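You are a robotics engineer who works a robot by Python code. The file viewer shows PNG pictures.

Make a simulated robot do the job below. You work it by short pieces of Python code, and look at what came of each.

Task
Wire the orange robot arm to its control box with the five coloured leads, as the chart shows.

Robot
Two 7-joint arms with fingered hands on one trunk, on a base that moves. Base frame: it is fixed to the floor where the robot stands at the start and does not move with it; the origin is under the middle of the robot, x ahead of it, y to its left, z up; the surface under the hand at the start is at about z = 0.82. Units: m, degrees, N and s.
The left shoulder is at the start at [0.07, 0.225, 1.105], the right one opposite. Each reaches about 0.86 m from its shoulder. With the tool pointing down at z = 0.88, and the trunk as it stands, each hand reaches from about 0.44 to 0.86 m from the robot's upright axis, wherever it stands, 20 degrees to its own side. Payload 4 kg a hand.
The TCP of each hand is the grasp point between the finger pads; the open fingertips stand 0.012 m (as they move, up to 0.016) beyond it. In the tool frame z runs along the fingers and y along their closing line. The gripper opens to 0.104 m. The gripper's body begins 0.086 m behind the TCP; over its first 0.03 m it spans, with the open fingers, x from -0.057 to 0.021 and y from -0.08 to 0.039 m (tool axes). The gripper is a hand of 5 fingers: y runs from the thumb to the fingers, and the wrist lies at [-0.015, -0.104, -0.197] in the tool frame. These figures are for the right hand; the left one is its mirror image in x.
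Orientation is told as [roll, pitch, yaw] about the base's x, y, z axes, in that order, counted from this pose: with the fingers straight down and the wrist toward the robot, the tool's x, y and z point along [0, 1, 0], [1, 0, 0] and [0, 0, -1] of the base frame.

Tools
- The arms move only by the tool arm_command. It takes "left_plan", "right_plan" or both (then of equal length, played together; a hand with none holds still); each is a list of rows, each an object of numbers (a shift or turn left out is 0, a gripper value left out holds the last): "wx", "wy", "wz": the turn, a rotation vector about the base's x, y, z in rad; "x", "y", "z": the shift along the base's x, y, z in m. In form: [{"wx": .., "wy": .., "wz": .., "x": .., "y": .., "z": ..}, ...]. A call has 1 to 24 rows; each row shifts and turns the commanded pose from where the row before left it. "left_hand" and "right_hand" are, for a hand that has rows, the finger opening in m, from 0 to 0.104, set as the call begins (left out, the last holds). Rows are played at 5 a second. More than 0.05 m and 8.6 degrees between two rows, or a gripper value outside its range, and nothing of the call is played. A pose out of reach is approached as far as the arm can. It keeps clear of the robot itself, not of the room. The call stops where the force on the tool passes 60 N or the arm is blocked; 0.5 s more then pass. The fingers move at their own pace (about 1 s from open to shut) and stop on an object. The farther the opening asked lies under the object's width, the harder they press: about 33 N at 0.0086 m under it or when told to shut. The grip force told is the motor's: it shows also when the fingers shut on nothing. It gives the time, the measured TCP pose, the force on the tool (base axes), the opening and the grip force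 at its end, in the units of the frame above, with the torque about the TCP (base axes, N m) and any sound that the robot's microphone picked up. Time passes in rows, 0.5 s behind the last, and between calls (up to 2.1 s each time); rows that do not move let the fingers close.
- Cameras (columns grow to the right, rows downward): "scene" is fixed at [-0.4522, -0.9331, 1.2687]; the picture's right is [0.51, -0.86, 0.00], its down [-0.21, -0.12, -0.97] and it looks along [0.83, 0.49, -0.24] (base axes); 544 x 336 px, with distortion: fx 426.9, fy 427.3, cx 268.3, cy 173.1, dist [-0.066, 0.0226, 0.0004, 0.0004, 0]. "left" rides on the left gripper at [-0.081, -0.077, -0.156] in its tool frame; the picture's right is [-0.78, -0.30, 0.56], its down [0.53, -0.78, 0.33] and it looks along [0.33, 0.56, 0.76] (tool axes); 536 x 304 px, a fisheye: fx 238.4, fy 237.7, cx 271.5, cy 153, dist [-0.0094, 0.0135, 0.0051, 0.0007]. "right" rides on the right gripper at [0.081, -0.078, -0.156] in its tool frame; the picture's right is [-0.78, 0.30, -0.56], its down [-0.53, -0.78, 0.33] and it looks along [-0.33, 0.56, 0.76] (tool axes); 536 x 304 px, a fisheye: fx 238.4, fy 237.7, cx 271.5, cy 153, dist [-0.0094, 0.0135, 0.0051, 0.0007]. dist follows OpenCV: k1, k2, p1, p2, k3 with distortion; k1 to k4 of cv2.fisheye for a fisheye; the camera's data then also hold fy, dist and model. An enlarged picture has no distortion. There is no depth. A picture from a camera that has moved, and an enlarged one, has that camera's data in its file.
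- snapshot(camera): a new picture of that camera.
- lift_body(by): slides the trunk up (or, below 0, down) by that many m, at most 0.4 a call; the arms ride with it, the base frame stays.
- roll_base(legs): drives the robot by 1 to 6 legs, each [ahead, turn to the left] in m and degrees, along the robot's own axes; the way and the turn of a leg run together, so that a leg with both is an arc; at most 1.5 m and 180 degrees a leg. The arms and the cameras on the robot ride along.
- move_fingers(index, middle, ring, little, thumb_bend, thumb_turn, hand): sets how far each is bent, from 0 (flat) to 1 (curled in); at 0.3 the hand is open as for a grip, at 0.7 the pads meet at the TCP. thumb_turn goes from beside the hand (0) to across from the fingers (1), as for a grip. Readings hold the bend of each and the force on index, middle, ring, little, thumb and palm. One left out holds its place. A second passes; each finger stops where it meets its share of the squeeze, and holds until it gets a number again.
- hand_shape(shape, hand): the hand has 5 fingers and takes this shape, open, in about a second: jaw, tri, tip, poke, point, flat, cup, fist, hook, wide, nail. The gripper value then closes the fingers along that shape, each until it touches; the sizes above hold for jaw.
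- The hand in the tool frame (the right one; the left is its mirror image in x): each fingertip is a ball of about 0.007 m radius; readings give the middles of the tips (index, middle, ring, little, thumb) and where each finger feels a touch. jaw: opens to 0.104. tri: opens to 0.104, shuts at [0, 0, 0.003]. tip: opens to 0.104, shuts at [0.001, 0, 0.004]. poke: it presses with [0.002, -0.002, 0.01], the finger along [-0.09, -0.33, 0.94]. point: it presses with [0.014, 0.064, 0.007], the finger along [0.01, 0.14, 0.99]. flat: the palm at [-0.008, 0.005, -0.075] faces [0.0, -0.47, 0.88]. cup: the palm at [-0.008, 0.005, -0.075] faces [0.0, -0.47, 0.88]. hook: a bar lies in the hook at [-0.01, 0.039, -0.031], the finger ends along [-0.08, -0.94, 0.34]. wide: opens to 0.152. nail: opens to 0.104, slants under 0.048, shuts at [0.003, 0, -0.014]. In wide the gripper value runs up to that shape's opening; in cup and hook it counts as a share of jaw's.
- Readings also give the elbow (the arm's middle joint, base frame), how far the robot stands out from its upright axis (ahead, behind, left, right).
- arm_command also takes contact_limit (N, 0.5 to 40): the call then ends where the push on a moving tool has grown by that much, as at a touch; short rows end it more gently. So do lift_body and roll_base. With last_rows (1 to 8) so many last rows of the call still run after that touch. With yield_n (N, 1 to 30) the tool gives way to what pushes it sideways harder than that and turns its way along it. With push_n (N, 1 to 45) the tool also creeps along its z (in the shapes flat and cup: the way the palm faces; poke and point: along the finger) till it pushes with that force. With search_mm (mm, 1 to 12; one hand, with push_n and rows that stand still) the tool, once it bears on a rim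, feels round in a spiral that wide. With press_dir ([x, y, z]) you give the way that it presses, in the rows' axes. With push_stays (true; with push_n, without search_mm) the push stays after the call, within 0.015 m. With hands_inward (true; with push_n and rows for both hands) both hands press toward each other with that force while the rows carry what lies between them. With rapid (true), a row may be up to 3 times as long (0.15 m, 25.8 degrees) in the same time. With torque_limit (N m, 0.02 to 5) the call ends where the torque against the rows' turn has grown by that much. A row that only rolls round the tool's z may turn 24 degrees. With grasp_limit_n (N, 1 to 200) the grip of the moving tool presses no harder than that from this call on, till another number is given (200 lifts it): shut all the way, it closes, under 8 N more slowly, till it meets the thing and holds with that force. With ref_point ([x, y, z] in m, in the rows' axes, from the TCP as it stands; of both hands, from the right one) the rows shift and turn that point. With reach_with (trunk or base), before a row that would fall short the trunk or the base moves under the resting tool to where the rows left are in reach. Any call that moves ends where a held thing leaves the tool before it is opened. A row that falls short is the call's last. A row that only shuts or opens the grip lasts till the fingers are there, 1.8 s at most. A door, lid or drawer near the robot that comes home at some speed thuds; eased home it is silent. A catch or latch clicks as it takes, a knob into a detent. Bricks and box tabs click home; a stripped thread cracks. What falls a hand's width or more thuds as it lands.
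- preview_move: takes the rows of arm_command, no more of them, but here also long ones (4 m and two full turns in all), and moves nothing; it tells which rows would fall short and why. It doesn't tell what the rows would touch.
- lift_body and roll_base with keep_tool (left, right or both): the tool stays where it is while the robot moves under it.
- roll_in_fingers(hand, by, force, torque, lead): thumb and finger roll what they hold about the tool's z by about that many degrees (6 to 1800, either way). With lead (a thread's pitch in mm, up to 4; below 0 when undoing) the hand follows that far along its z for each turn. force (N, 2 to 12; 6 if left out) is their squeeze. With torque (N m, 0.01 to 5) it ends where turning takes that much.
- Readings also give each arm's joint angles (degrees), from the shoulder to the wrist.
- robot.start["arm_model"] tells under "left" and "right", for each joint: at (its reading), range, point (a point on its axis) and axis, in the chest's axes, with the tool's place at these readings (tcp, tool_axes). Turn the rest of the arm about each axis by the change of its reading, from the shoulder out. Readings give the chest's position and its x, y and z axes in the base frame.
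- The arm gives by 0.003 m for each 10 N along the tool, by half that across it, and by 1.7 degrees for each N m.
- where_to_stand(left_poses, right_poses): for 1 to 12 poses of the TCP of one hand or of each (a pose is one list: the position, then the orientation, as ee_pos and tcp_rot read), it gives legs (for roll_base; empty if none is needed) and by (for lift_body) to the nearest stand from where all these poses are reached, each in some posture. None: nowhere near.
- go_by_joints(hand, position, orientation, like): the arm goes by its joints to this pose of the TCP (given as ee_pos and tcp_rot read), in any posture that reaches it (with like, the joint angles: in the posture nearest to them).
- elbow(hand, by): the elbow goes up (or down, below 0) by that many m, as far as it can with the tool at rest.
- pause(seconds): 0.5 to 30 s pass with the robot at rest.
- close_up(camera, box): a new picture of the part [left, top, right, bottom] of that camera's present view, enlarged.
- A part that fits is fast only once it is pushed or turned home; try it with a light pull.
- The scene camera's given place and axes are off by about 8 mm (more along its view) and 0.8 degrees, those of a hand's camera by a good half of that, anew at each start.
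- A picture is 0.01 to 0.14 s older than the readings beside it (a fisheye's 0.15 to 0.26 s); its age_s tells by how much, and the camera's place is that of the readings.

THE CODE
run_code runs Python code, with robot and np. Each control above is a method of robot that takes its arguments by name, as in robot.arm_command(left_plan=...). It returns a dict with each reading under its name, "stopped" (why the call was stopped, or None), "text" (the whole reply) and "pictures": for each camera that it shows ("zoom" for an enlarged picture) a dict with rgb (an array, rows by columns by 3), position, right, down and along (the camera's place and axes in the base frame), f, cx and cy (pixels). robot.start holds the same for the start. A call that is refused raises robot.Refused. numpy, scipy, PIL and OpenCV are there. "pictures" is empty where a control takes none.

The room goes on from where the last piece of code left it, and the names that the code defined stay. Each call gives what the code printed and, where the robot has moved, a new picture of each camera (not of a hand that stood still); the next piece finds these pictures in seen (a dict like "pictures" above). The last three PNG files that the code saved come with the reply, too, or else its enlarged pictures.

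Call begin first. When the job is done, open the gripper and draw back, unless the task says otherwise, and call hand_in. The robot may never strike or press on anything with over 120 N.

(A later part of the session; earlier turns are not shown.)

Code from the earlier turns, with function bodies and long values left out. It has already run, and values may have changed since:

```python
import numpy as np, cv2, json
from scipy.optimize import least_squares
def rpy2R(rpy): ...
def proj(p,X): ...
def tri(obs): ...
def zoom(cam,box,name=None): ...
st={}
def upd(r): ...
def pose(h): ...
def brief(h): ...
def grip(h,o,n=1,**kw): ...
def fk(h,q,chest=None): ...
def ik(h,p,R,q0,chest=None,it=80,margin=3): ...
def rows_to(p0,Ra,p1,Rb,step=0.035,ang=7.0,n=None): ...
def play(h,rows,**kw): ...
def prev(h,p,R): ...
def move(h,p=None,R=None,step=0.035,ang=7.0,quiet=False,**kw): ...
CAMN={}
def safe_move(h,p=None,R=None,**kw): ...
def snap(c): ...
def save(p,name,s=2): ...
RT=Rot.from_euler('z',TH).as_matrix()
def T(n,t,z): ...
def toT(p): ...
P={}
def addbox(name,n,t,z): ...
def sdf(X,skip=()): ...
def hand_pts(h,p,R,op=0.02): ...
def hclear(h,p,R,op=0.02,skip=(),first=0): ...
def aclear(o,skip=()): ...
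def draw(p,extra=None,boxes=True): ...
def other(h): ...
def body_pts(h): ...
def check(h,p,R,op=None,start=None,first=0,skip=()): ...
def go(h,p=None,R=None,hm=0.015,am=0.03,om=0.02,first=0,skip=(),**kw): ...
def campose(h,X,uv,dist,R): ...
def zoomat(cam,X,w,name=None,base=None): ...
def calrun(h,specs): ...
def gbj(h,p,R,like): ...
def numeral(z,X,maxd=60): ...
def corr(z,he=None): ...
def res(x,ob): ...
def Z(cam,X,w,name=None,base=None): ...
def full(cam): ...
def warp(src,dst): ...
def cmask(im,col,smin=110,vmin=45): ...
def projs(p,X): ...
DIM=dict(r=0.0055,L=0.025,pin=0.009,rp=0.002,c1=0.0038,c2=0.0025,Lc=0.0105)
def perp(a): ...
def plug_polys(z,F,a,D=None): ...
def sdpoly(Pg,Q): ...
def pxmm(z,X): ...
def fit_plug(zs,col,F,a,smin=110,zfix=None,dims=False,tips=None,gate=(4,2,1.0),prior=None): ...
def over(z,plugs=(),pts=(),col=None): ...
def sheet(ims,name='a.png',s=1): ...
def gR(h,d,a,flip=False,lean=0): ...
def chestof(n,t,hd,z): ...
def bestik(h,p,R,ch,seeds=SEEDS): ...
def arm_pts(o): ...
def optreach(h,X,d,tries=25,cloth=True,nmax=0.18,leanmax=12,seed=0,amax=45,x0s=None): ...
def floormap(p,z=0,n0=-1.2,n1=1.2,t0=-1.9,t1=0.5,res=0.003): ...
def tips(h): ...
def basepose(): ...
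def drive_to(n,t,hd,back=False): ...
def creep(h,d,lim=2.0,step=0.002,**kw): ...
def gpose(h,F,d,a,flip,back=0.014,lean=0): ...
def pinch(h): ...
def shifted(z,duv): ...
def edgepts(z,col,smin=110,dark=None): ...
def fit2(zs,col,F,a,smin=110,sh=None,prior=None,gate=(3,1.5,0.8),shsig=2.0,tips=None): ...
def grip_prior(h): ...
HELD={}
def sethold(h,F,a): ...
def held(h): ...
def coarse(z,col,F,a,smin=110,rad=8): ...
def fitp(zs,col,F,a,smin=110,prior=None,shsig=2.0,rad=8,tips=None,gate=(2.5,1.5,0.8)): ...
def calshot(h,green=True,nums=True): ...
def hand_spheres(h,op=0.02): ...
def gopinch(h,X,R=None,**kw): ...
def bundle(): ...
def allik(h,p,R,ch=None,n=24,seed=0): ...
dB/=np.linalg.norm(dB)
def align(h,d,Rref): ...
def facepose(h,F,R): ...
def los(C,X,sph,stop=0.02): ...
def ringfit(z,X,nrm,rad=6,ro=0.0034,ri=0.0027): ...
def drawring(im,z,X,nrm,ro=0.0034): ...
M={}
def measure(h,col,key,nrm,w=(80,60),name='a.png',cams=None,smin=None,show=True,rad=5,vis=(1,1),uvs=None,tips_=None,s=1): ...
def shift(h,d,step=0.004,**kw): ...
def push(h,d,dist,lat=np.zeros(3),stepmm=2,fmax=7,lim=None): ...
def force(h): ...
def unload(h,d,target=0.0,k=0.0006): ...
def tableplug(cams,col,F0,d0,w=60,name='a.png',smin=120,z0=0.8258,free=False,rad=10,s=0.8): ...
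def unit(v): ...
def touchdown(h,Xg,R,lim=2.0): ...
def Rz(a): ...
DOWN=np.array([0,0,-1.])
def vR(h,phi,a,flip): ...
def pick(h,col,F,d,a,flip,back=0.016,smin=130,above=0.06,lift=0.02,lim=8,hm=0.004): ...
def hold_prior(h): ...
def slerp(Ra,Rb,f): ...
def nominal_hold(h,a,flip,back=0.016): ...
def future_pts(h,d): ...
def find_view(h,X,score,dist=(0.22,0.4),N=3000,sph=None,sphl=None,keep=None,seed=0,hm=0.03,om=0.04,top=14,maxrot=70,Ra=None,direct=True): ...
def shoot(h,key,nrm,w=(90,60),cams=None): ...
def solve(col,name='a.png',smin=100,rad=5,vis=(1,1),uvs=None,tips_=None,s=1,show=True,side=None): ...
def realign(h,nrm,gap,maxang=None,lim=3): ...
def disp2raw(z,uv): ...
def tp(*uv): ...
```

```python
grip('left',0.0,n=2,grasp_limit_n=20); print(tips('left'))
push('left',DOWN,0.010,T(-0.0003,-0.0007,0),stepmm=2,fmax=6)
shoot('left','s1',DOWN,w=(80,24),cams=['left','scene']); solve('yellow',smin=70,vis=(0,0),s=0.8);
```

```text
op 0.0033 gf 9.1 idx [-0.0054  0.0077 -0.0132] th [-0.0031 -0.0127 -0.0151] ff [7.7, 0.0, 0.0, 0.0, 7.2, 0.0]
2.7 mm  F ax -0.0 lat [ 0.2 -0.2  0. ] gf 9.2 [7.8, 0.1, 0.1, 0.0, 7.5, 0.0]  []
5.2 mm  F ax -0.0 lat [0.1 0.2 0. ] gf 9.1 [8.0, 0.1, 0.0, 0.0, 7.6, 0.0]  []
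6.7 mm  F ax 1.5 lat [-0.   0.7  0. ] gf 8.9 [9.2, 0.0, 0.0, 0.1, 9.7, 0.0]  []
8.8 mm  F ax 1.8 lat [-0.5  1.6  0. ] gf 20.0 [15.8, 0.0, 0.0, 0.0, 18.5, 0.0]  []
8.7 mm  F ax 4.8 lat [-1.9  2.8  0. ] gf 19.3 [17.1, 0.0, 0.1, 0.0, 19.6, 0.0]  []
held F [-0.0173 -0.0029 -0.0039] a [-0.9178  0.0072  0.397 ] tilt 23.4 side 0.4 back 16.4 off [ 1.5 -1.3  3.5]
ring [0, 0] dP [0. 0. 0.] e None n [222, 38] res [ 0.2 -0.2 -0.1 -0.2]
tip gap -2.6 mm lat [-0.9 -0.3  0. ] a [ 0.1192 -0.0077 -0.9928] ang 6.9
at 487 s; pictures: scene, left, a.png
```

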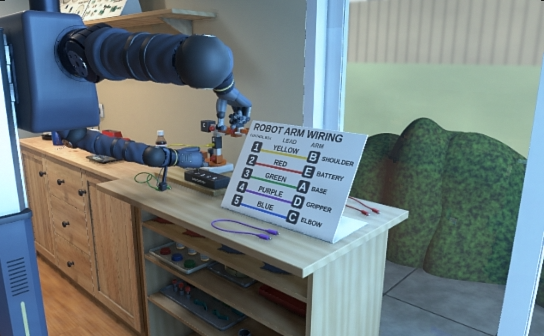

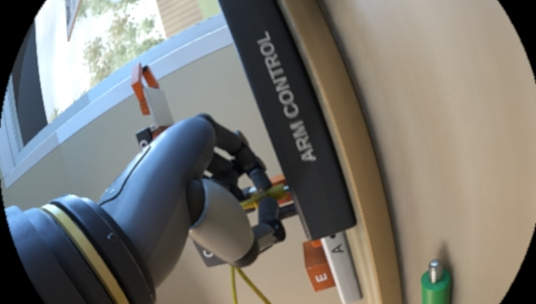

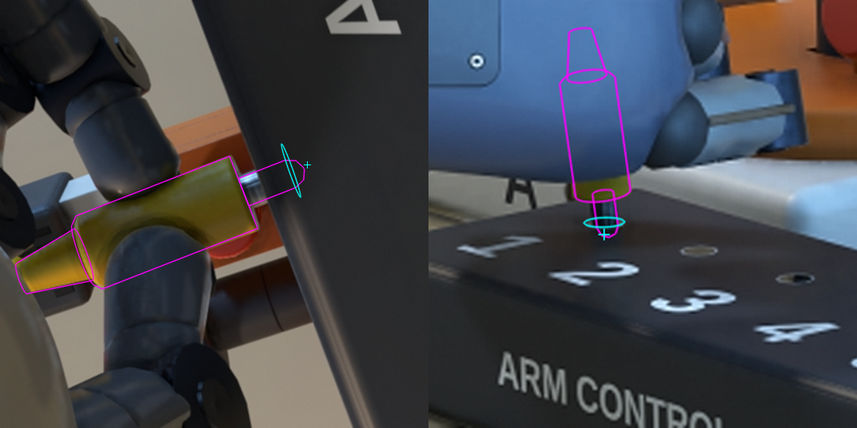

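```python
def cpush(h,d,maxdist=0.016,stepmm=1.5,fmax=14,k=0.00035,lat0=None,stop_after_snap=True):
    d=np.array(d,float); p0=pose(h)[0]; f=force(h); snap_=False
    for i in range(int(maxdist*1000/stepmm)):
        fl=f-d*(f@d); nl=np.linalg.norm(fl); cor=fl*k*(nl>0.6); cor*=min(1,0.0012/max(np.linalg.norm(cor),1e-9))
        v=d*stepmm*1e-3+cor+(lat0 if (i==0 and lat0 is not None) else 0)
        rows=[dict(x=float(v[0]/2),y=float(v[1]/2),z=float(v[2]/2))]*2+[dict(x=0.)]*3
        r=upd(robot.arm_command(**{h+'_plan':rows},contact_limit=fmax))
        f=np.array(r[h+'_mean force'] if h+'_mean force' in r else r[h+'_wrist_force'])
        heard=[l for l in r['text'].split('\n') if 'heard' in l]; snap_|=any('snap' in l or 'click' in l for l in heard)
        print('%.1f mm  F %.1f lat'%((pose(h)[0]-p0)@d*1000,-f@d),np.round(toT(f-d*(f@d)),1),'gf',st[h+'_grip_force'],[round(v,1) for v in st[h+'_finger forces']],r['stopped'] or '',heard)
        if r['stopped'] or -f@d>fmax: break
    return snap_
cpush('left',DOWN,0.018,fmax=13)
shoot('left','s1',DOWN,w=(80,24),cams=['left','scene']); solve('yellow',smin=70,vis=(0,0),s=0.8);
```

```text
1.6 mm  F 4.8 lat [-1.1  2.2  0. ] gf 19.9 [17.4, 0.1, 0.1, 0.0, 19.0, 0.0]  []
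2.0 mm  F 5.8 lat [0.3 0.9 0. ] gf 19.8 [18.7, 0.0, 0.0, 0.0, 18.1, 0.0]  []
3.7 mm  F 6.2 lat [1.2 0.3 0. ] gf 19.6 [19.0, 0.0, 0.0, 0.0, 17.5, 0.0]  []
3.5 mm  F 8.7 lat [0.9 0.7 0. ] gf 20.3 [19.1, 0.0, 0.1, 0.0, 17.9, 0.0]  []
5.2 mm  F 10.3 lat [0.1 0.6 0. ] gf 20.2 [19.5, 0.1, 0.1, 0.0, 18.5, 0.0]  []
7.0 mm  F 8.6 lat [-0.2 -0.3  0. ] gf 20.1 [19.6, 0.1, 0.0, 0.0, 18.4, 0.0]  ['heard: snap']
8.8 mm  F 8.6 lat [-0.2  0.2  0. ] gf 19.7 [19.4, 0.0, 0.0, 0.0, 18.4, 0.0]  []
8.9 mm  F 10.8 lat [0.1 1.5 0. ] gf 20.0 [19.4, 0.0, 0.0, 0.1, 18.5, 0.0]  []
9.1 mm  F 12.9 lat [-0.8  0.8  0. ] gf 20.1 [19.5, 0.0, 0.1, 0.0, 18.9, 0.0]  []
10.2 mm  F 15.3 lat [0.1 0.6 0. ] gf 19.9 [20.1, 0.1, 0.1, 0.0, 18.5, 0.0]  []
held F [-0.0119 -0.0026  0.0009] a [-0.8439  0.0211  0.5361] tilt 32.4 side 1.2 back 15.4 off [ 4.5 -1.5  7.2]
ring [0, 0] dP [0. 0. 0.] e None n [147, 21] res [ 0.2 -0.2 -0.1 -0.2]
tip gap -8.9 mm lat [-6.9 -4.8  0. ] a [ 0.2546  0.0775 -0.9639] ang 15.4
at 500 s; pictures: scene, left, a.png
```

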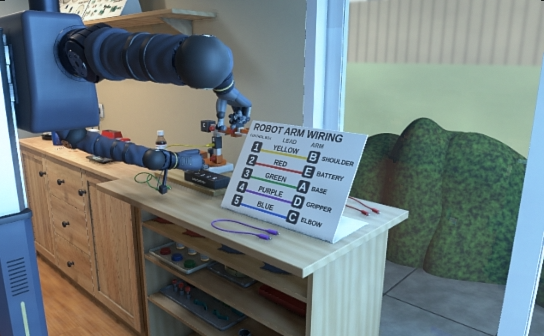

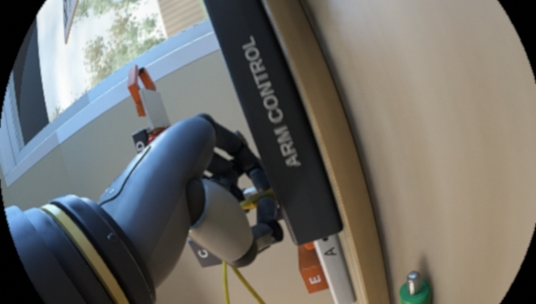

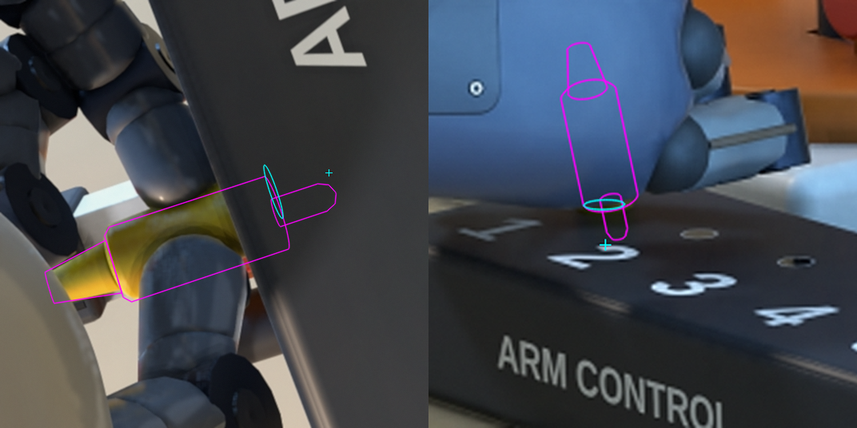

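```python
def unload(h,d,target=0.0,k=0.0005,verbose=False):
    d=np.array(d,float)
    for i in range(8):
        f=force(h); e=f+d*target; ea=e@d; el=e-d*ea
        if abs(ea)<0.8 and np.linalg.norm(el)<2: break
        v=(d*ea+el*0.4)*k; v=v*min(1,0.003/np.linalg.norm(v))
        upd(robot.arm_command(**{h+'_plan':[dict(x=float(v[0]),y=float(v[1]),z=float(v[2]))]}))
    print('  F',np.round(toT(f),1),'p',toT(pose(h)[0]))
def release(h,d,op=0.026,back=0.04,up=0.0):
    unload(h,d,0); unload(h,d,-2.0); unload(h,d,0)
    grip(h,op,n=3); print(tips(h))
    p,R=pose(h); shift(h,-R[:,2]*back-np.array(d)*up,step=0.005,contact_limit=2.5); print(tips(h),st[h+'_wrist_force'])
release('left',DOWN,back=0.035,up=0.008)
z1=Z('scene',P['s1']+[0,0,0.04],70); z2=Z('right',P['s1']+[0,0,0.04],110); sheet([z1['rgb'],z2['rgb']])
```

```text
F [ 0.1 -1.   0.3] p [0.734  0.2488 0.8886]
  F [-0.7 -0.5 -2.1] p [0.7334 0.2489 0.8888]
  F [-0.9  0.4 -0.3] p [0.7334 0.2489 0.8887]
op 0.0268 gf 0.1 idx [-0.0027  0.0211 -0.0141] th [-0.0021 -0.0217 -0.0151] ff [0.0, 0.1, 0.1, 0.1, 0.0, 0.0]
op 0.0268 gf 0.2 idx [-0.0027  0.0211 -0.0141] th [-0.0021 -0.0217 -0.0151] ff [0.1, 0.1, 0.1, 0.0, 0.0, 0.0] [0.2, 0.8, 0.1]
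at 515 s; pictures: scene, left, a.png
```

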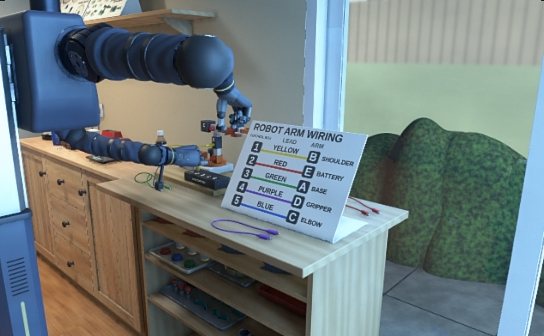

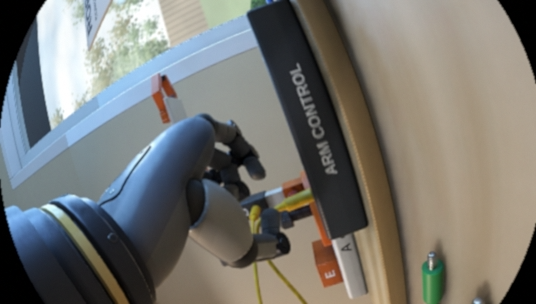

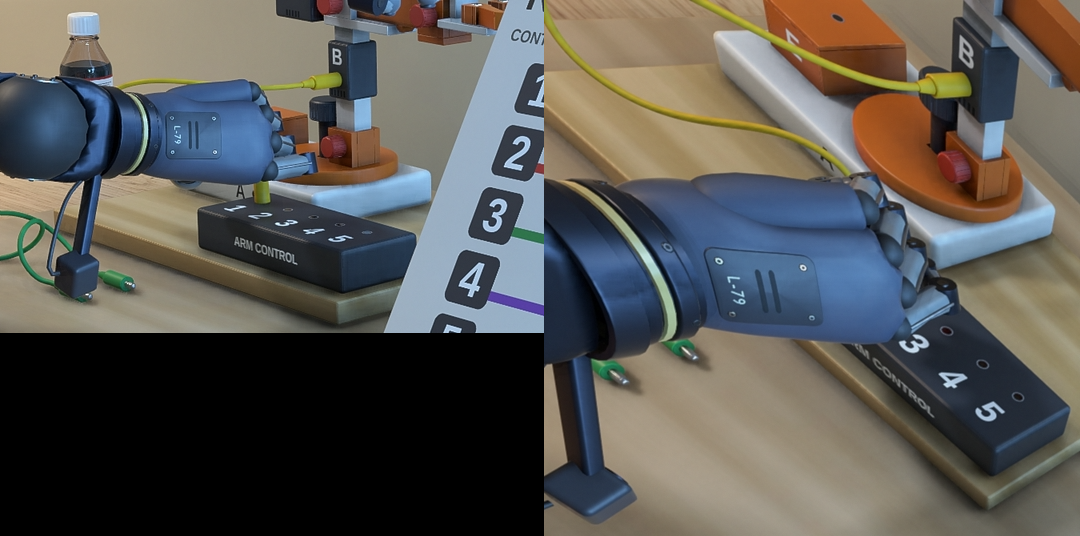

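```python
p,R=pose('left'); shift('left',-R[:,2]*0.04+[0,0,0.02],step=0.01,contact_limit=2.5)
gopinch('left',T(0.60,0.2,1.02),slerp(R,rpy2R([0,-10,-40]),0.5))
go('left',T(0.60,0.42,1.08),rpy2R([0,-10,-35]))
upd(robot.pause(seconds=0.6))
z1=Z('scene',T(0.7,0.3,0.9),110); z2=Z('left',T(0.72,0.32,0.88),150); z3=Z('right',T(0.72,0.32,0.88),130); sheet([z2['rgb'],z3['rgb']]); save(z1,'b.png',1.5)
```

```text
left at [0.6367 0.0733 1.0107] [ 36.3 -11.  -52.5] err 0.0017 0.3 F [0.6, -0.8, 0.6] q [23.9, 20.9, -55.2, 130.5, -14.2, -89.3, 8.6]
left at [0.6766 0.2869 1.0791] [ -0.3  -9.9 -34.9] err 0.0036 0.3 F [-0.4, -0.4, 0.7] q [7.8, 52.2, 4.4, 132.0, 57.5, -77.7, 11.7]
at 521 s; pictures: scene, left, a.png, b.png
```

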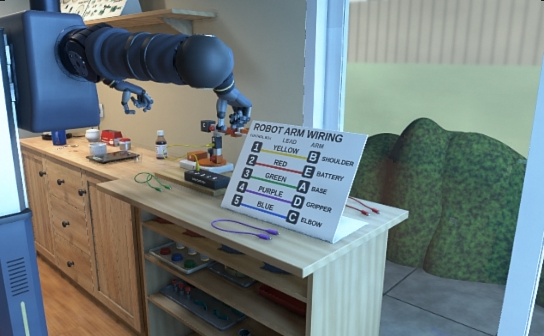

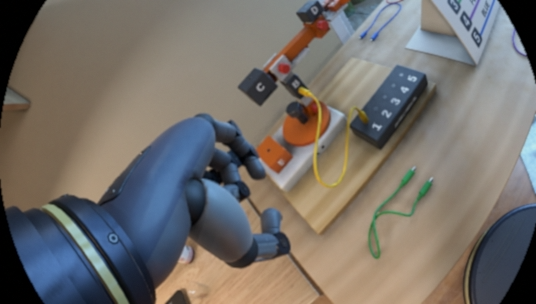

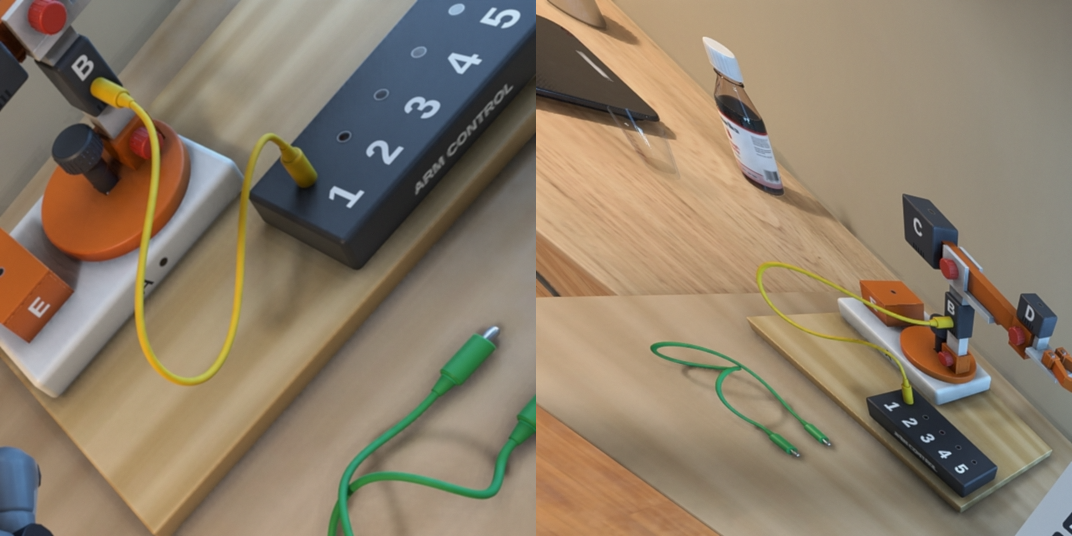

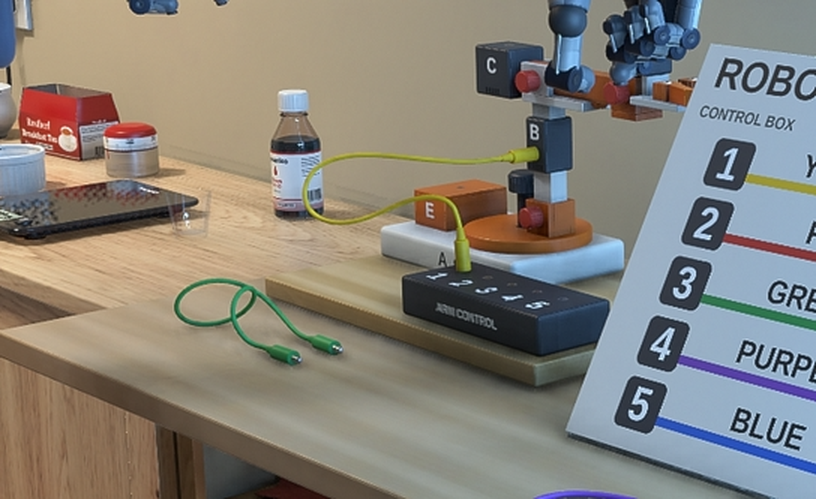

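```python
def carve(zs,col,lo,hi,res=0.003,smin=110,tol=0.004,need=None):
    g=np.stack(np.meshgrid(*[np.arange(a,b,res) for a,b in zip(lo,hi)],indexing='ij'),-1).reshape(-1,3); X=g@RT.T
    cnt=np.zeros(len(X),int)
    for z in zs:
        m=cmask(z['rgb'],col,smin); dt=cv2.distanceTransform((1-m).astype(np.uint8),cv2.DIST_L2,3); uv=np.round(projs(z,X)).astype(int); H,W=m.shape
        ok=(uv[:,0]>=0)&(uv[:,0]<W)&(uv[:,1]>=0)&(uv[:,1]<H); k=z['f']/((X-z['position'])@z['along'])
        d=np.full(len(X),1e9); d[ok]=dt[uv[ok,1],uv[ok,0]]/k[ok]; cnt+=d<tol
    return g[cnt>=(need or len(zs))]
def thin(G,r=0.02):
    out=[]; G=G.copy()
    while len(G):
        d=np.linalg.norm(G-G[0],axis=1); c=G[d<r].mean(0); out.append(c); G=G[(d>=r)&(np.linalg.norm(G-c,axis=1)>=r*0.8)]
    return np.array(out)
Gy=carve([z1,z2,z3],'yellow',(0.62,0.2,0.85),(0.85,0.48,1.02),smin=135,tol=0.002); print(len(Gy)); print(np.round(thin(Gy),3))
Gg=carve([z1,z2,z3],'green',(0.5,0.24,0.82),(0.68,0.48,0.9),smin=90,tol=0.002); print(len(Gg)); print(np.round(thin(Gg),3))
P['A']=T(0.785,0.331,0.852); dA=dB.copy()
za=Z('left',P['A'],50); zb=Z('scene',P['A'],24); u1=ringfit(za,P['A'],dA); u2=ringfit(zb,P['A'],dA); X,e=tri([(za,u1[0]),(zb,u2[0])]); print(toT(X),e,u1,u2); P['A']=X
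sheet([drawring(za['rgb'].copy(),za,X,dA),drawring(zb['rgb'].copy(),zb,X,dA)],'a.png',0.6)
```

```text
994
[[0.67  0.362 0.907]
 [0.673 0.381 0.906]
 [0.682 0.335 0.908]
 [0.688 0.371 0.954]
 [0.694 0.313 0.917]
 [0.703 0.351 0.96 ]
 [0.706 0.29  0.928]
 [0.713 0.266 0.935]
 [0.719 0.33  0.959]
 [0.724 0.246 0.884]
 [0.726 0.246 0.904]
 [0.735 0.312 0.957]
 [0.745 0.27  0.883]
 [0.749 0.297 0.956]
 [0.75  0.277 0.865]
 [0.804 0.276 0.954]
 [0.827 0.276 0.953]]
766
[[0.56  0.314 0.872]
 [0.564 0.332 0.846]
 [0.57  0.318 0.825]
 [0.576 0.292 0.823]
 [0.569 0.339 0.829]
 [0.577 0.347 0.863]
 [0.597 0.383 0.859]
 [0.598 0.361 0.857]
 [0.603 0.384 0.836]
 [0.609 0.276 0.827]
 [0.612 0.364 0.844]
 [0.613 0.298 0.823]
 [0.615 0.326 0.824]
 [0.616 0.346 0.832]]
[0.7892 0.3274 0.8459] [array([-1.3, -0.8]), array([-0.1, -0. ])] (array([260.4906, 279.8036]), 16.66269302368164) (array([253.4506, 133.4163]), 6.097777843475342)
at 521 s; pictures: a.png
```

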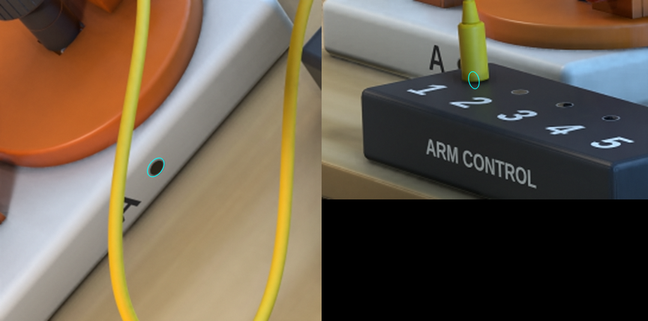

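```python
P['A']=T(0.785,0.331,0.852)
za=Z('left',P['A'],50); zb=Z('right',P['A'],40); u1=ringfit(za,P['A'],dA); u2=ringfit(zb,P['A'],dA); X,e=tri([(za,u1[0]),(zb,u2[0])]); print(toT(X),e,u1,u2)
sheet([drawring(za['rgb'].copy(),za,X,dA),drawring(zb['rgb'].copy(),zb,X,dA)],'a.png',0.6)
Gy=carve([z1,z2,z3],'yellow',(0.62,0.36,0.85),(0.75,0.48,1.02),smin=100,tol=0.003,res=0.002); print(np.round(thin(Gy,0.008),3))
```

```text
[0.7842 0.3284 0.8516] [array([-1.2, -0.1]), array([0. , 0.3])] (array([260.4906, 279.8036]), 16.336679458618164) (array([305.608 , 250.8313]), 7.5044846534729)
[[0.654 0.362 0.934]
 [0.657 0.363 0.924]
 [0.659 0.371 0.927]
 [0.661 0.362 0.915]
 [0.662 0.371 0.917]
 [0.663 0.379 0.922]
 [0.664 0.38  0.931]
 [0.666 0.363 0.907]
 [0.666 0.371 0.909]
 [0.666 0.379 0.912]
 [0.668 0.385 0.917]
 [0.668 0.386 0.927]
 [0.67  0.378 0.905]
 [0.67  0.363 0.912]
 [0.672 0.366 0.903]
 [0.668 0.371 0.916]
 [0.671 0.382 0.941]
 [0.672 0.386 0.909]
 [0.671 0.388 0.934]
 [0.675 0.378 0.948]
 [0.674 0.36  0.903]
 [0.675 0.374 0.905]
 [0.674 0.38  0.912]
 [0.674 0.389 0.922]
 [0.678 0.382 0.901]
 [0.678 0.387 0.942]
 [0.679 0.373 0.899]
 [0.68  0.374 0.954]
 [0.676 0.388 0.914]
 [0.679 0.363 0.898]
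 [0.683 0.383 0.948]
 [0.68  0.388 0.9  ]
 [0.684 0.367 0.959]
 [0.684 0.38  0.896]
 [0.685 0.393 0.942]
 [0.688 0.374 0.951]
 [0.689 0.401 0.938]
 [0.691 0.362 0.959]
 [0.692 0.368 0.953]
 [0.693 0.372 0.957]
 [0.693 0.377 0.949]
 [0.699 0.362 0.956]
 [0.7   0.369 0.952]
 [0.7   0.43  0.918]
 [0.704 0.438 0.912]
 [0.705 0.444 0.903]
 [0.705 0.361 0.954]
 [0.709 0.447 0.896]
 [0.71  0.446 0.908]
 [0.714 0.448 0.9  ]
 [0.722 0.37  0.901]
 [0.727 0.363 0.906]
 [0.726 0.375 0.895]
 [0.728 0.382 0.892]
 [0.732 0.367 0.9  ]
 [0.734 0.375 0.897]
 [0.734 0.361 0.902]
 [0.734 0.38  0.892]
 [0.739 0.371 0.898]]
at 521 s; pictures: a.png
```

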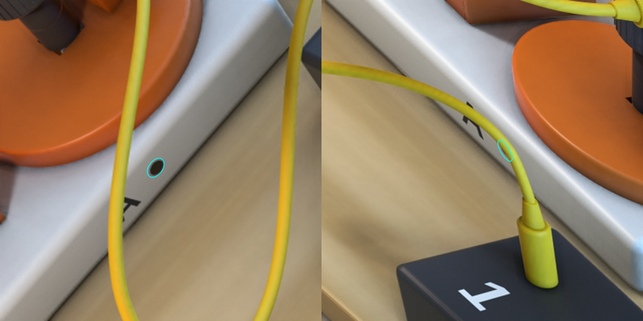

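```python
P['A']=T(0.7845,0.329,0.8518)
upd(robot.hand_shape(shape='tip',hand='left')); grip('left',0.06,grasp_limit_n=3); grip('left',0.035)
def Ryz(y,z):
    z=unit(T(*z)); y=T(*y); y=unit(y-z*(y@z)); return np.array([np.cross(y,z),y,z]).T
Rl=Ryz((0.86,0.5,0),(0.45,-0.77,-0.45)); Xa=T(0.673,0.382,0.941)
go('left',Xa-Rl[:,2]*0.09+[0,0,0.03],Rl); go('left',Xa-Rl[:,2]*0.025,Rl); upd(robot.pause(seconds=0.5))
za=Z('left',Xa,130); zb=Z('right',Xa,60); sheet([over(za,pts=[Xa]),over(zb,pts=[Xa])],'a.png',0.8)
```

```text
left at [0.715  0.3088 1.0116] [-63.4  -0.1  18.1] err 0.0019 0.2 F [-0.4, -0.4, -0.4] q [-11.1, 17.9, 25.7, 117.7, 61.7, -55.0, 35.0]
left at [0.7307 0.2511 0.9521] [-62.9   0.   18.1] err 0.0016 0.3 F [0.5, -1.0, 0.2] q [-9.3, 13.4, 15.1, 110.7, 54.6, -45.6, 32.1]
at 529 s; pictures: scene, left, a.png
```

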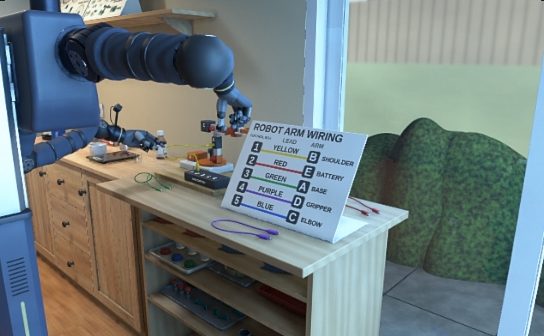

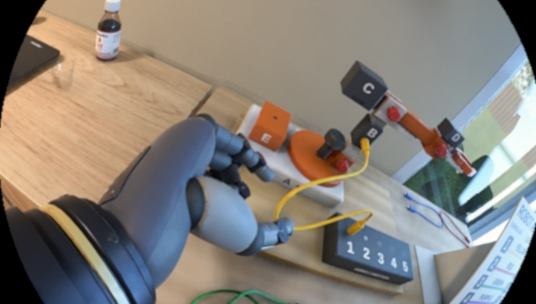

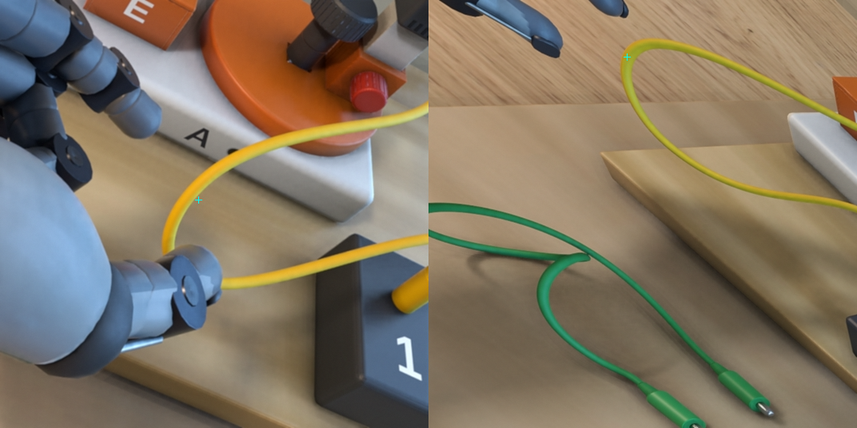

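```python
go('right',T(0.52,-0.27,1.08),rpy2R([5,0,-10]),quiet=True)
shift('left',Rl[:,2]*0.033,step=0.006,contact_limit=2)
grip('left',0.0,n=4,grasp_limit_n=2); print(tips('left'))
z_a=Z('scene',Xa,50)
for X,y,z in [((0.685,0.365,0.99),(0.93,0.37,0),(0.35,-0.7,-0.62)),((0.705,0.31,1.035),(1,0.2,0.1),(0.3,-0.4,-0.87)),((0.72,0.24,1.05),(1,0,0.2),(0.3,0,-0.95))]:
    R=Ryz(y,z); r=go('left',T(*X)+R[:,2]*0.008,R,step=0.012,ang=5,contact_limit=2.5)
    if r is None or r['stopped']: break
print(tips('left'))
z_b=Z('scene',T(0.73,0.25,0.98),90); sheet([z_a['rgb'],z_b['rgb']])
```

```text
op 0.0000 gf 2.2 idx [-0.0014  0.0042  0.0034] th [ 0.0012 -0.0061  0.0036] ff [0.0, 0.0, 0.0, 0.0, 0.0, 0.1]
left at [0.7462 0.2065 0.9866] [-51.5  -2.4  12.5] err 0.0026 0.1 F [0.1, 0.0, -0.7] q [0.3, 16.6, 6.2, 115.2, 37.9, -57.2, 42.6]
left at [0.7576 0.1497 1.0287] [-27.7 -12.5   2.7] err 0.0016 0.4 F [-0.2, -0.4, -0.7] q [14.9, 16.5, -10.6, 119.4, 15.1, -73.9, 41.7]
left at [0.7577 0.0808 1.0429] [  0.4 -17.3 -12.2] err 0.0015 0.5 F [-0.1, -0.4, -0.4] q [29.2, 11.6, -31.9, 114.0, -4.3, -86.9, 33.5]
op 0.0000 gf 2.2 idx [-0.0014  0.0042  0.0034] th [ 0.0012 -0.0061  0.0036] ff [0.0, 0.0, 0.1, 0.0, 0.0, 0.1]
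at 544 s; pictures: scene, right, left, a.png
```

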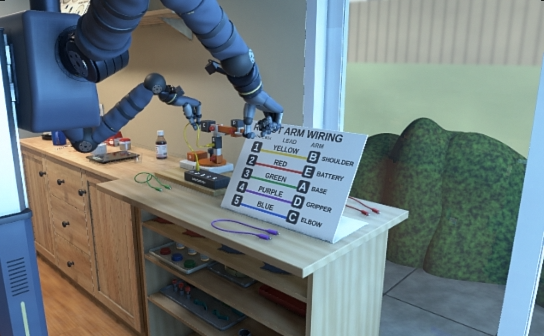

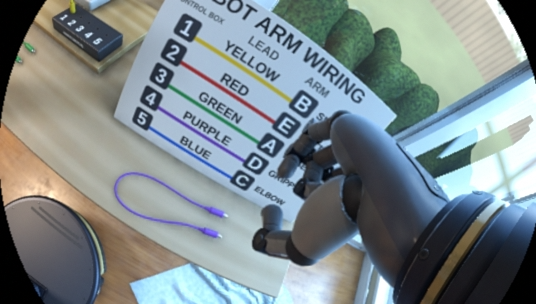

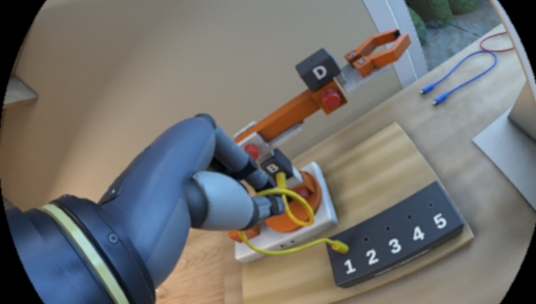

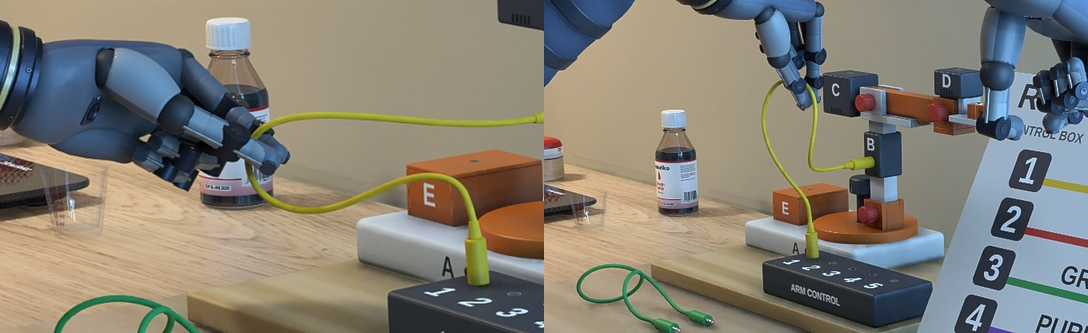

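```python
for X,y,z in [((0.735,0.18,1.03),(1,0,0.3),(0.4,0.35,-0.85)),((0.755,0.135,0.99),(1,-0.1,0.4),(0.5,0.45,-0.74)),((0.775,0.115,0.95),(1,-0.1,0.5),(0.55,0.45,-0.7))]:
    R=Ryz(y,z); r=go('left',T(*X)+R[:,2]*0.008,R,step=0.012,ang=5,contact_limit=2.5,hm=0.008)
    if r is None or r['stopped']: break
z_a=Z('scene',T(0.73,0.2,0.95),80)
grip('left',0.04,n=3); R=pose('left')[1]; shift('left',-R[:,2]*0.06,step=0.01,contact_limit=2.5)
z_b=Z('scene',T(0.73,0.2,0.95),80); sheet([z_a['rgb'],z_b['rgb']])
```

```text
left at [0.7595 0.0249 1.0201] [ 21.7 -24.  -15.3] err 0.0039 0.1 F [0.0, 0.1, -0.4] q [38.8, 6.5, -55.2, 99.5, -24.4, -92.3, 42.4]
left at [ 0.7717 -0.0266  0.9848] [ 32.1 -29.2 -22.7] err 0.0019 0.3 F [-0.3, 0.7, 0.2] q [40.1, 0.3, -63.7, 84.0, -35.1, -85.2, 47.4]
STOPPED stopped in row 5 (left hand): the force on the tool changed by as much as was asked; the commanded pose now lies on the row's line, as far along as the tool got
left at [ 0.7856 -0.0465  0.9461] [ 32.9 -32.9 -22.7] err 0.0031 0.3 F [0.9, 2.1, -0.7] q [41.8, -2.8, -69.5, 70.8, -38.5, -80.4, 59.3]
at 557 s; pictures: scene, left, a.png
```

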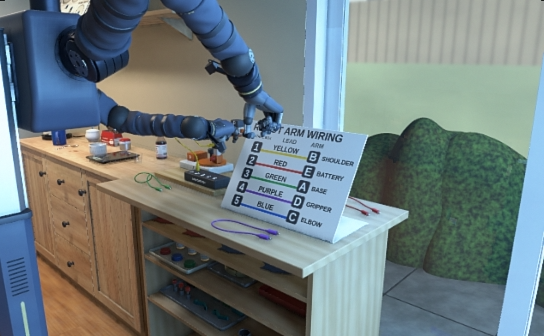

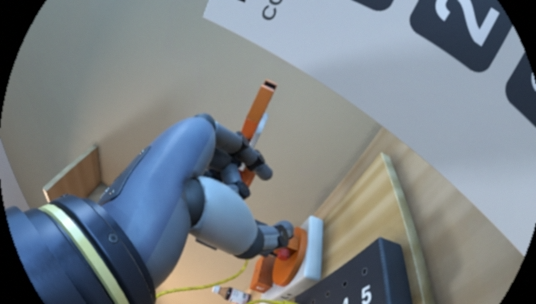

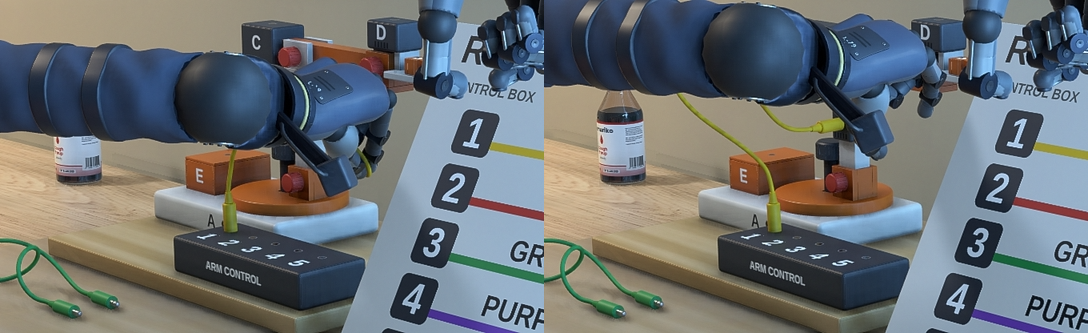

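```python
R=pose('left')[1]
go('left',T(0.66,0.10,1.08),slerp(R,rpy2R([0,-10,-35]),0.4),contact_limit=4)
go('left',T(0.56,0.25,1.12),rpy2R([0,-10,-35]))
go('left',T(0.60,0.44,1.08),rpy2R([0,-10,-35]))
go('right',T(0.54,-0.10,1.05),rpy2R([10,-5,10]))
upd(robot.pause(seconds=1))
z1=Z('scene',T(0.7,0.3,0.93),110); z2=Z('left',T(0.72,0.32,0.9),150); z3=Z('right',T(0.72,0.32,0.9),130); sheet([z2['rgb'],z3['rgb']]); save(z1,'b.png',1.5)
Gy=carve([z1,z2,z3],'yellow',(0.6,0.15,0.85),(0.85,0.48,1.1),smin=135,tol=0.002); print(np.round(thin(Gy),3))
```

```text
left at [ 0.6647 -0.0429  1.0806] [ 19.5 -23.  -26.2] err 0.0020 0.2 F [0.8, -0.5, 0.3] q [53.9, 4.8, -71.8, 111.2, -8.1, -106.6, 51.2]
left at [0.6022 0.1249 1.1201] [  0.2  -9.8 -35. ] err 0.0023 0.3 F [-0.4, -1.1, -1.0] q [41.6, 34.8, -36.1, 144.0, 37.7, -102.4, 43.3]
left at [0.6793 0.3043 1.0797] [ -0.1 -10.2 -35. ] err 0.0011 0.2 F [0.1, -0.1, 0.8] q [0.6, 67.3, 4.3, 130.9, 63.1, -62.6, 16.1]
right at [ 0.5055 -0.2113  1.0513] [ 9.8 -5.   9.9] err 0.0018 0.2 F [-0.5, 0.3, 0.4] q [22.8, 89.5, -36.1, 138.5, 63.0, -40.8, 38.9]
[[0.661 0.302 1.018]
 [0.666 0.298 1.   ]
 [0.682 0.29  0.978]
 [0.692 0.264 1.04 ]
 [0.693 0.273 0.966]
 [0.703 0.285 0.959]
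 [0.706 0.26  1.019]
 [0.709 0.262 0.947]
 [0.722 0.259 0.995]
 [0.726 0.246 0.884]
 [0.723 0.253 0.928]
 [0.725 0.272 0.934]
 [0.727 0.246 0.905]
 [0.735 0.257 0.979]
 [0.736 0.273 0.984]
 [0.737 0.265 0.915]
 [0.738 0.3   1.003]
 [0.753 0.27  0.967]
 [0.749 0.288 0.98 ]
 [0.762 0.259 0.96 ]
 [0.768 0.278 0.96 ]
 [0.795 0.274 0.954]
 [0.819 0.275 0.952]
 [0.837 0.279 0.95 ]]
at 568 s; pictures: scene, right, left, a.png, b.png
```

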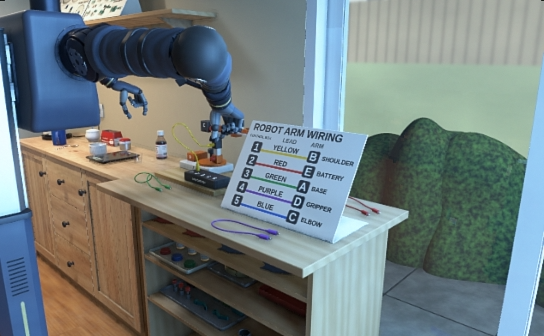

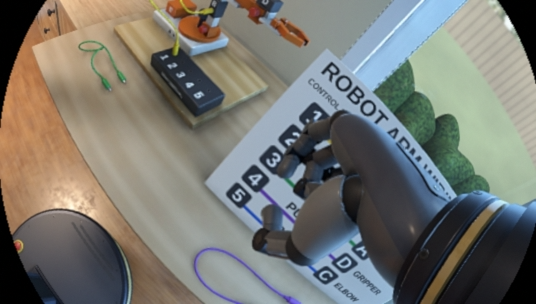

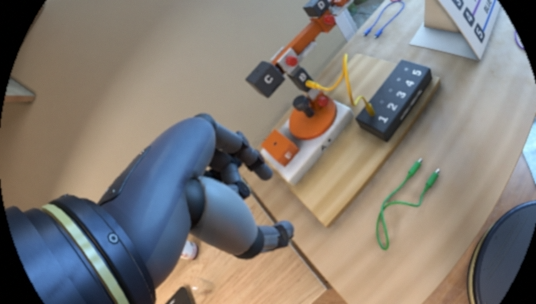

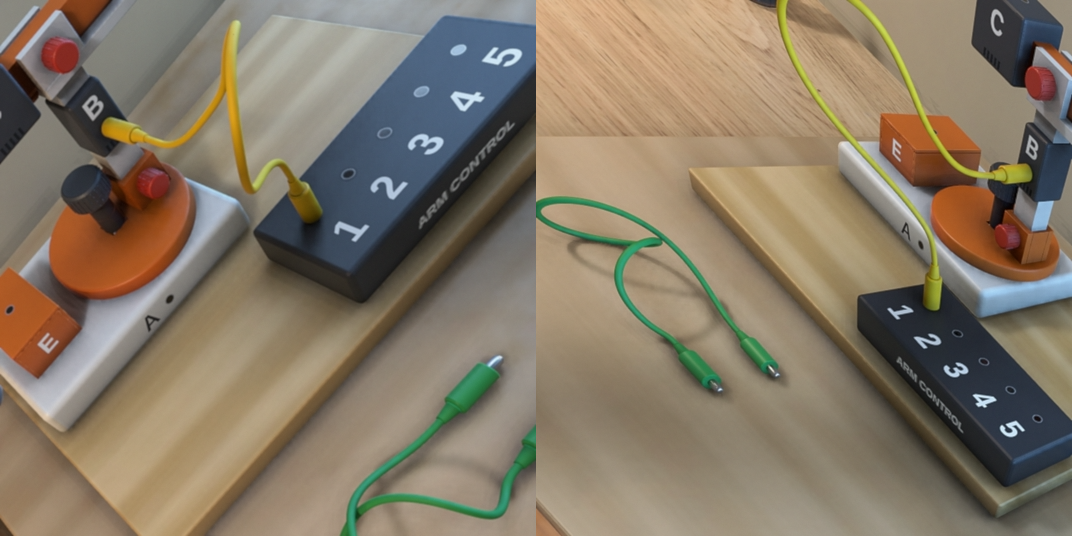

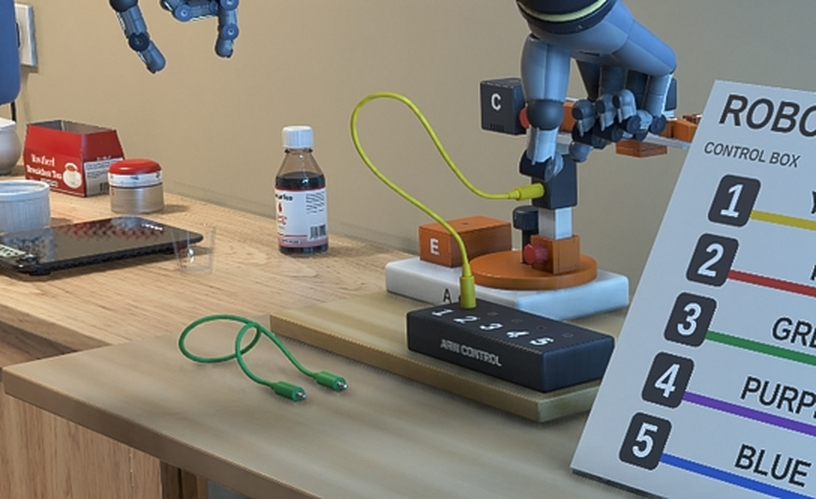

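```python
def locate(key,nrm,cams,ws,rad=5,store=True):
    zs=[Z(c,P[key],w) for c,w in zip(cams,ws)]; uv=[ringfit(z,P[key],nrm,rad=rad) for z in zs]
    X,e=tri([(z,u[0]) for z,u in zip(zs,uv)]); print(key,toT(X),'d',np.round(toT(X-P[key])*1000,1),'e mm',[np.round(e_/pxmm(z,X),1) for e_,z in zip(e,zs)],[round(u[1],1) for u in uv])
    ims=[]
    for z,u in zip(zs,uv):
        im=drawring(z['rgb'].copy(),shifted(z,u[0]-proj(z,X)),X,nrm); c=np.int32(u[0]); im=np.pad(im,((80,80),(80,80),(0,0))); ims.append(im[max(0,c[1]):max(0,c[1])+160,max(0,c[0]):max(0,c[0])+160])
    if store: P[key]=X
    return [np.pad(i,((0,160-i.shape[0]),(0,160-i.shape[1]),(0,0))) for i in ims]
ims=locate('A',dA,['left','right'],(50,40))
P['E']=T(0.851,0.403,0.903)
ims+=locate('E',DOWN,['left','scene'],(50,24),rad=7)
ims+=locate('s2',DOWN,['left','right'],(50,40))
sheet(ims,'b.png')
Fg,dg=tableplug(['left','right'],'green',T(0.571,0.267,0.826),T(0,-1,0),smin=90,name=None); dg=unit([dg[0],dg[1],0])
upd(robot.hand_shape(shape='nail',hand='left')); grip('left',0.04,grasp_limit_n=8)
go('right',T(0.54,-0.15,1.05),rpy2R([10,-5,10]),quiet=True)
gopinch('left',T(0.57,0.33,0.98),gR('left',dg,25,True))
pick('left','green',Fg,dg,28,True,smin=90)
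```

```text
A [0.7854 0.3297 0.8508] d [ 0.9  0.7 -1. ] e mm [array([-0.2, -0.3]), array([-0. ,  0.1])] [15.8, 16.0]
E [0.8504 0.4066 0.9014] d [-0.6  3.6 -1.6] e mm [array([-0.3, -0.6]), array([-0.2,  0.2])] [15.8, 7.0]
s2 [0.7268 0.2116 0.8695] d [ 2.1  1.1 -3.4] e mm [array([-0.2, -0.3]), array([-0.1,  0.2])] [14.4, 14.6]
green F [0.5727 0.2701 0.8255] a [ 0.0057 -1.     -0.0041] n [126, 78] sh [[3.5 4. ]]
left at [0.6265 0.1978 0.9668] [-25.3  -0.1 -11.8] err 0.0014 0.3 F [0.0, -0.2, 0.8] q [-1.6, 43.4, -12.9, 131.3, 38.5, -66.7, 46.8]
left at [0.6196 0.1561 0.872 ] [-27.8  -0.1 -12.2] err 0.0014 0.4 F [0.6, 0.9, 0.6] q [-5.6, 33.9, -21.4, 119.2, 28.1, -53.3, 42.5]
left at [0.619  0.1538 0.8254] [-27.7  -0.1 -11.7] err 0.0012 0.4 F [0.3, 0.2, 0.4] q [-6.9, 31.6, -23.2, 111.8, 26.2, -46.1, 40.1]
refined [-0.1 -2.1  0.3] [ 0.0299 -0.9991  0.0302] [250]
STOPPED stopped in row 1 (left hand): the force on the tool changed by as much as was asked; the commanded pose now lies on the row's line, as far along as the tool got
early touch [[0.0039, 0.0344, -0.0178], None, None, None, None] [1.4, 0.1, 0.0, 0.0, 0.1, 0.1]
tips z [np.float64(0.8364), np.float64(0.8362)] pinch [0.5728 0.2849 0.8365] [1.4, 0.1, 0.0, 0.0, 0.1, 0.1] [[0.0039, 0.0344, -0.0178], None, None, None, None]
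op 0.0000 gf 7.5 idx [-0.0051  0.0023 -0.0151] th [-0.0023 -0.0085 -0.0159] ff [0.0, 0.1, 0.1, 0.0, 0.0, 0.0] [[0.0039, 0.0344, -0.0178], None, None, None, None]
STOPPED stopped in row 3 (left hand): the held thing left the tool; the commanded pose is now the measured one
op 0.0000 gf 8.4 idx [-0.0086  0.0017 -0.0146] th [-0.003  -0.0076 -0.0149] ff [0.0, 0.0, 0.0, 0.0, 0.1, 0.0]
held F [-0.0141 -0.0018  0.0033] a [-0.8882 -0.0058  0.4594] tilt 27.3 side -0.3 back 15.7 off [ 5.6  1.3 10.9]
at 582 s; pictures: scene, right, left, b.png, a.png
```

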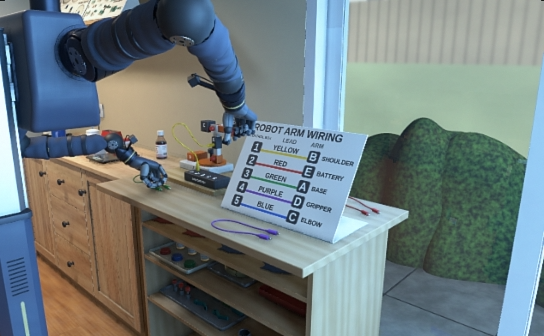

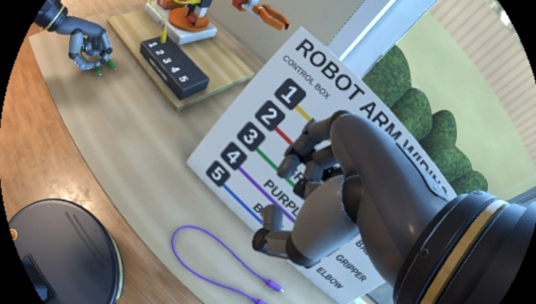

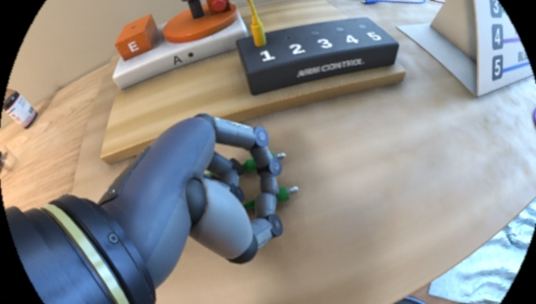

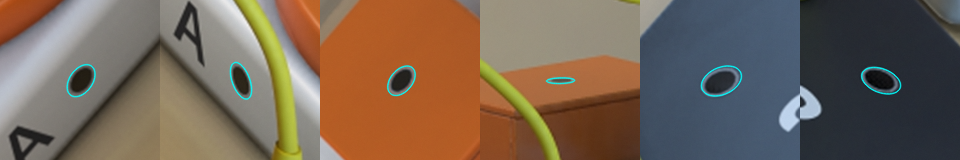

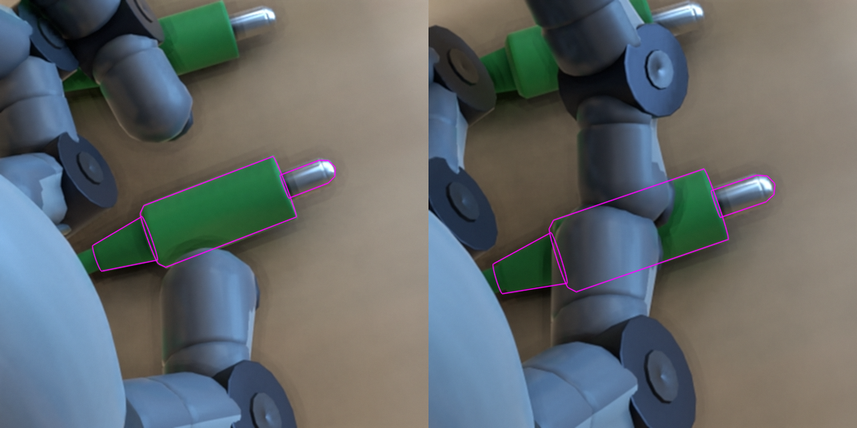

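```python
grip('left',0.03,n=2); shift('left',[0,0,0.05],step=0.012)
upd(robot.hand_shape(shape='poke',hand='left')); print(st['left_fingertips'],st['left_bend'])
POKE={'left':np.array([-0.002,-0.002,0.01]),'right':np.array([0.002,-0.002,0.01])}
Rk=gR('left',T(0,-1,0),0,True)
def nudge(h,X0,X1,R,zt=0.824):
    X0=np.array([X0[0],X0[1],zt]); X1=np.array([X1[0],X1[1],zt])
    if go(h,X0+[0,0,0.04]-R@POKE[h],R,hm=0.005) is None: return
    creep(h,[0,0,-0.04],2.0,0.004); print('finger z',(pose(h)[0]+pose(h)[1]@POKE[h])[2],st.get(h+'_touch'))
    if st['stopped']: shift(h,[0,0,0.002])
    creep(h,X1-X0,3.0,0.004); shift(h,unit(X0-X1)*0.005+[0,0,0.05],step=0.012)
nudge('left',T(0.594,0.284,0),T(0.56,0.284,0),Rk)
upd(robot.hand_shape(shape='nail',hand='left')); grip('left',0.04,grasp_limit_n=8)
go('left',T(0.55,0.36,0.93),gR('left',T(0,-1,0),20,True)); upd(robot.pause(seconds=0.6))
z=Z('left',T(0.57,0.29,0.826),120,'a.png')
```

```text
[[-0.0025, 0.004, 0.0043], [0.0092, -0.0039, -0.0444], [0.0245, -0.0064, -0.0521], [0.0363, -0.0083, -0.0574], [-0.0098, 0.0008, -0.038]] [0.7, 0.92, 0.93, 0.93, 1.0, 0.95]
left at [0.6429 0.1523 0.8759] [  0.2   0.  -12.1] err 0.0023 0.2 F [0.9, -0.2, 0.1] q [7.7, 25.1, -34.3, 118.6, 1.6, -80.9, 41.1]
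finger z 0.8241965245741354 [[0.0039, 0.0344, -0.0178], None, None, None, None]
left at [0.6118 0.2371 0.9303] [-20.1   0.2 -12.4] err 0.0024 0.3 F [0.7, 0.1, 0.0] q [-11.4, 45.6, -8.6, 130.8, 35.8, -62.1, 41.7]
at 599 s; pictures: scene, left, a.png
```

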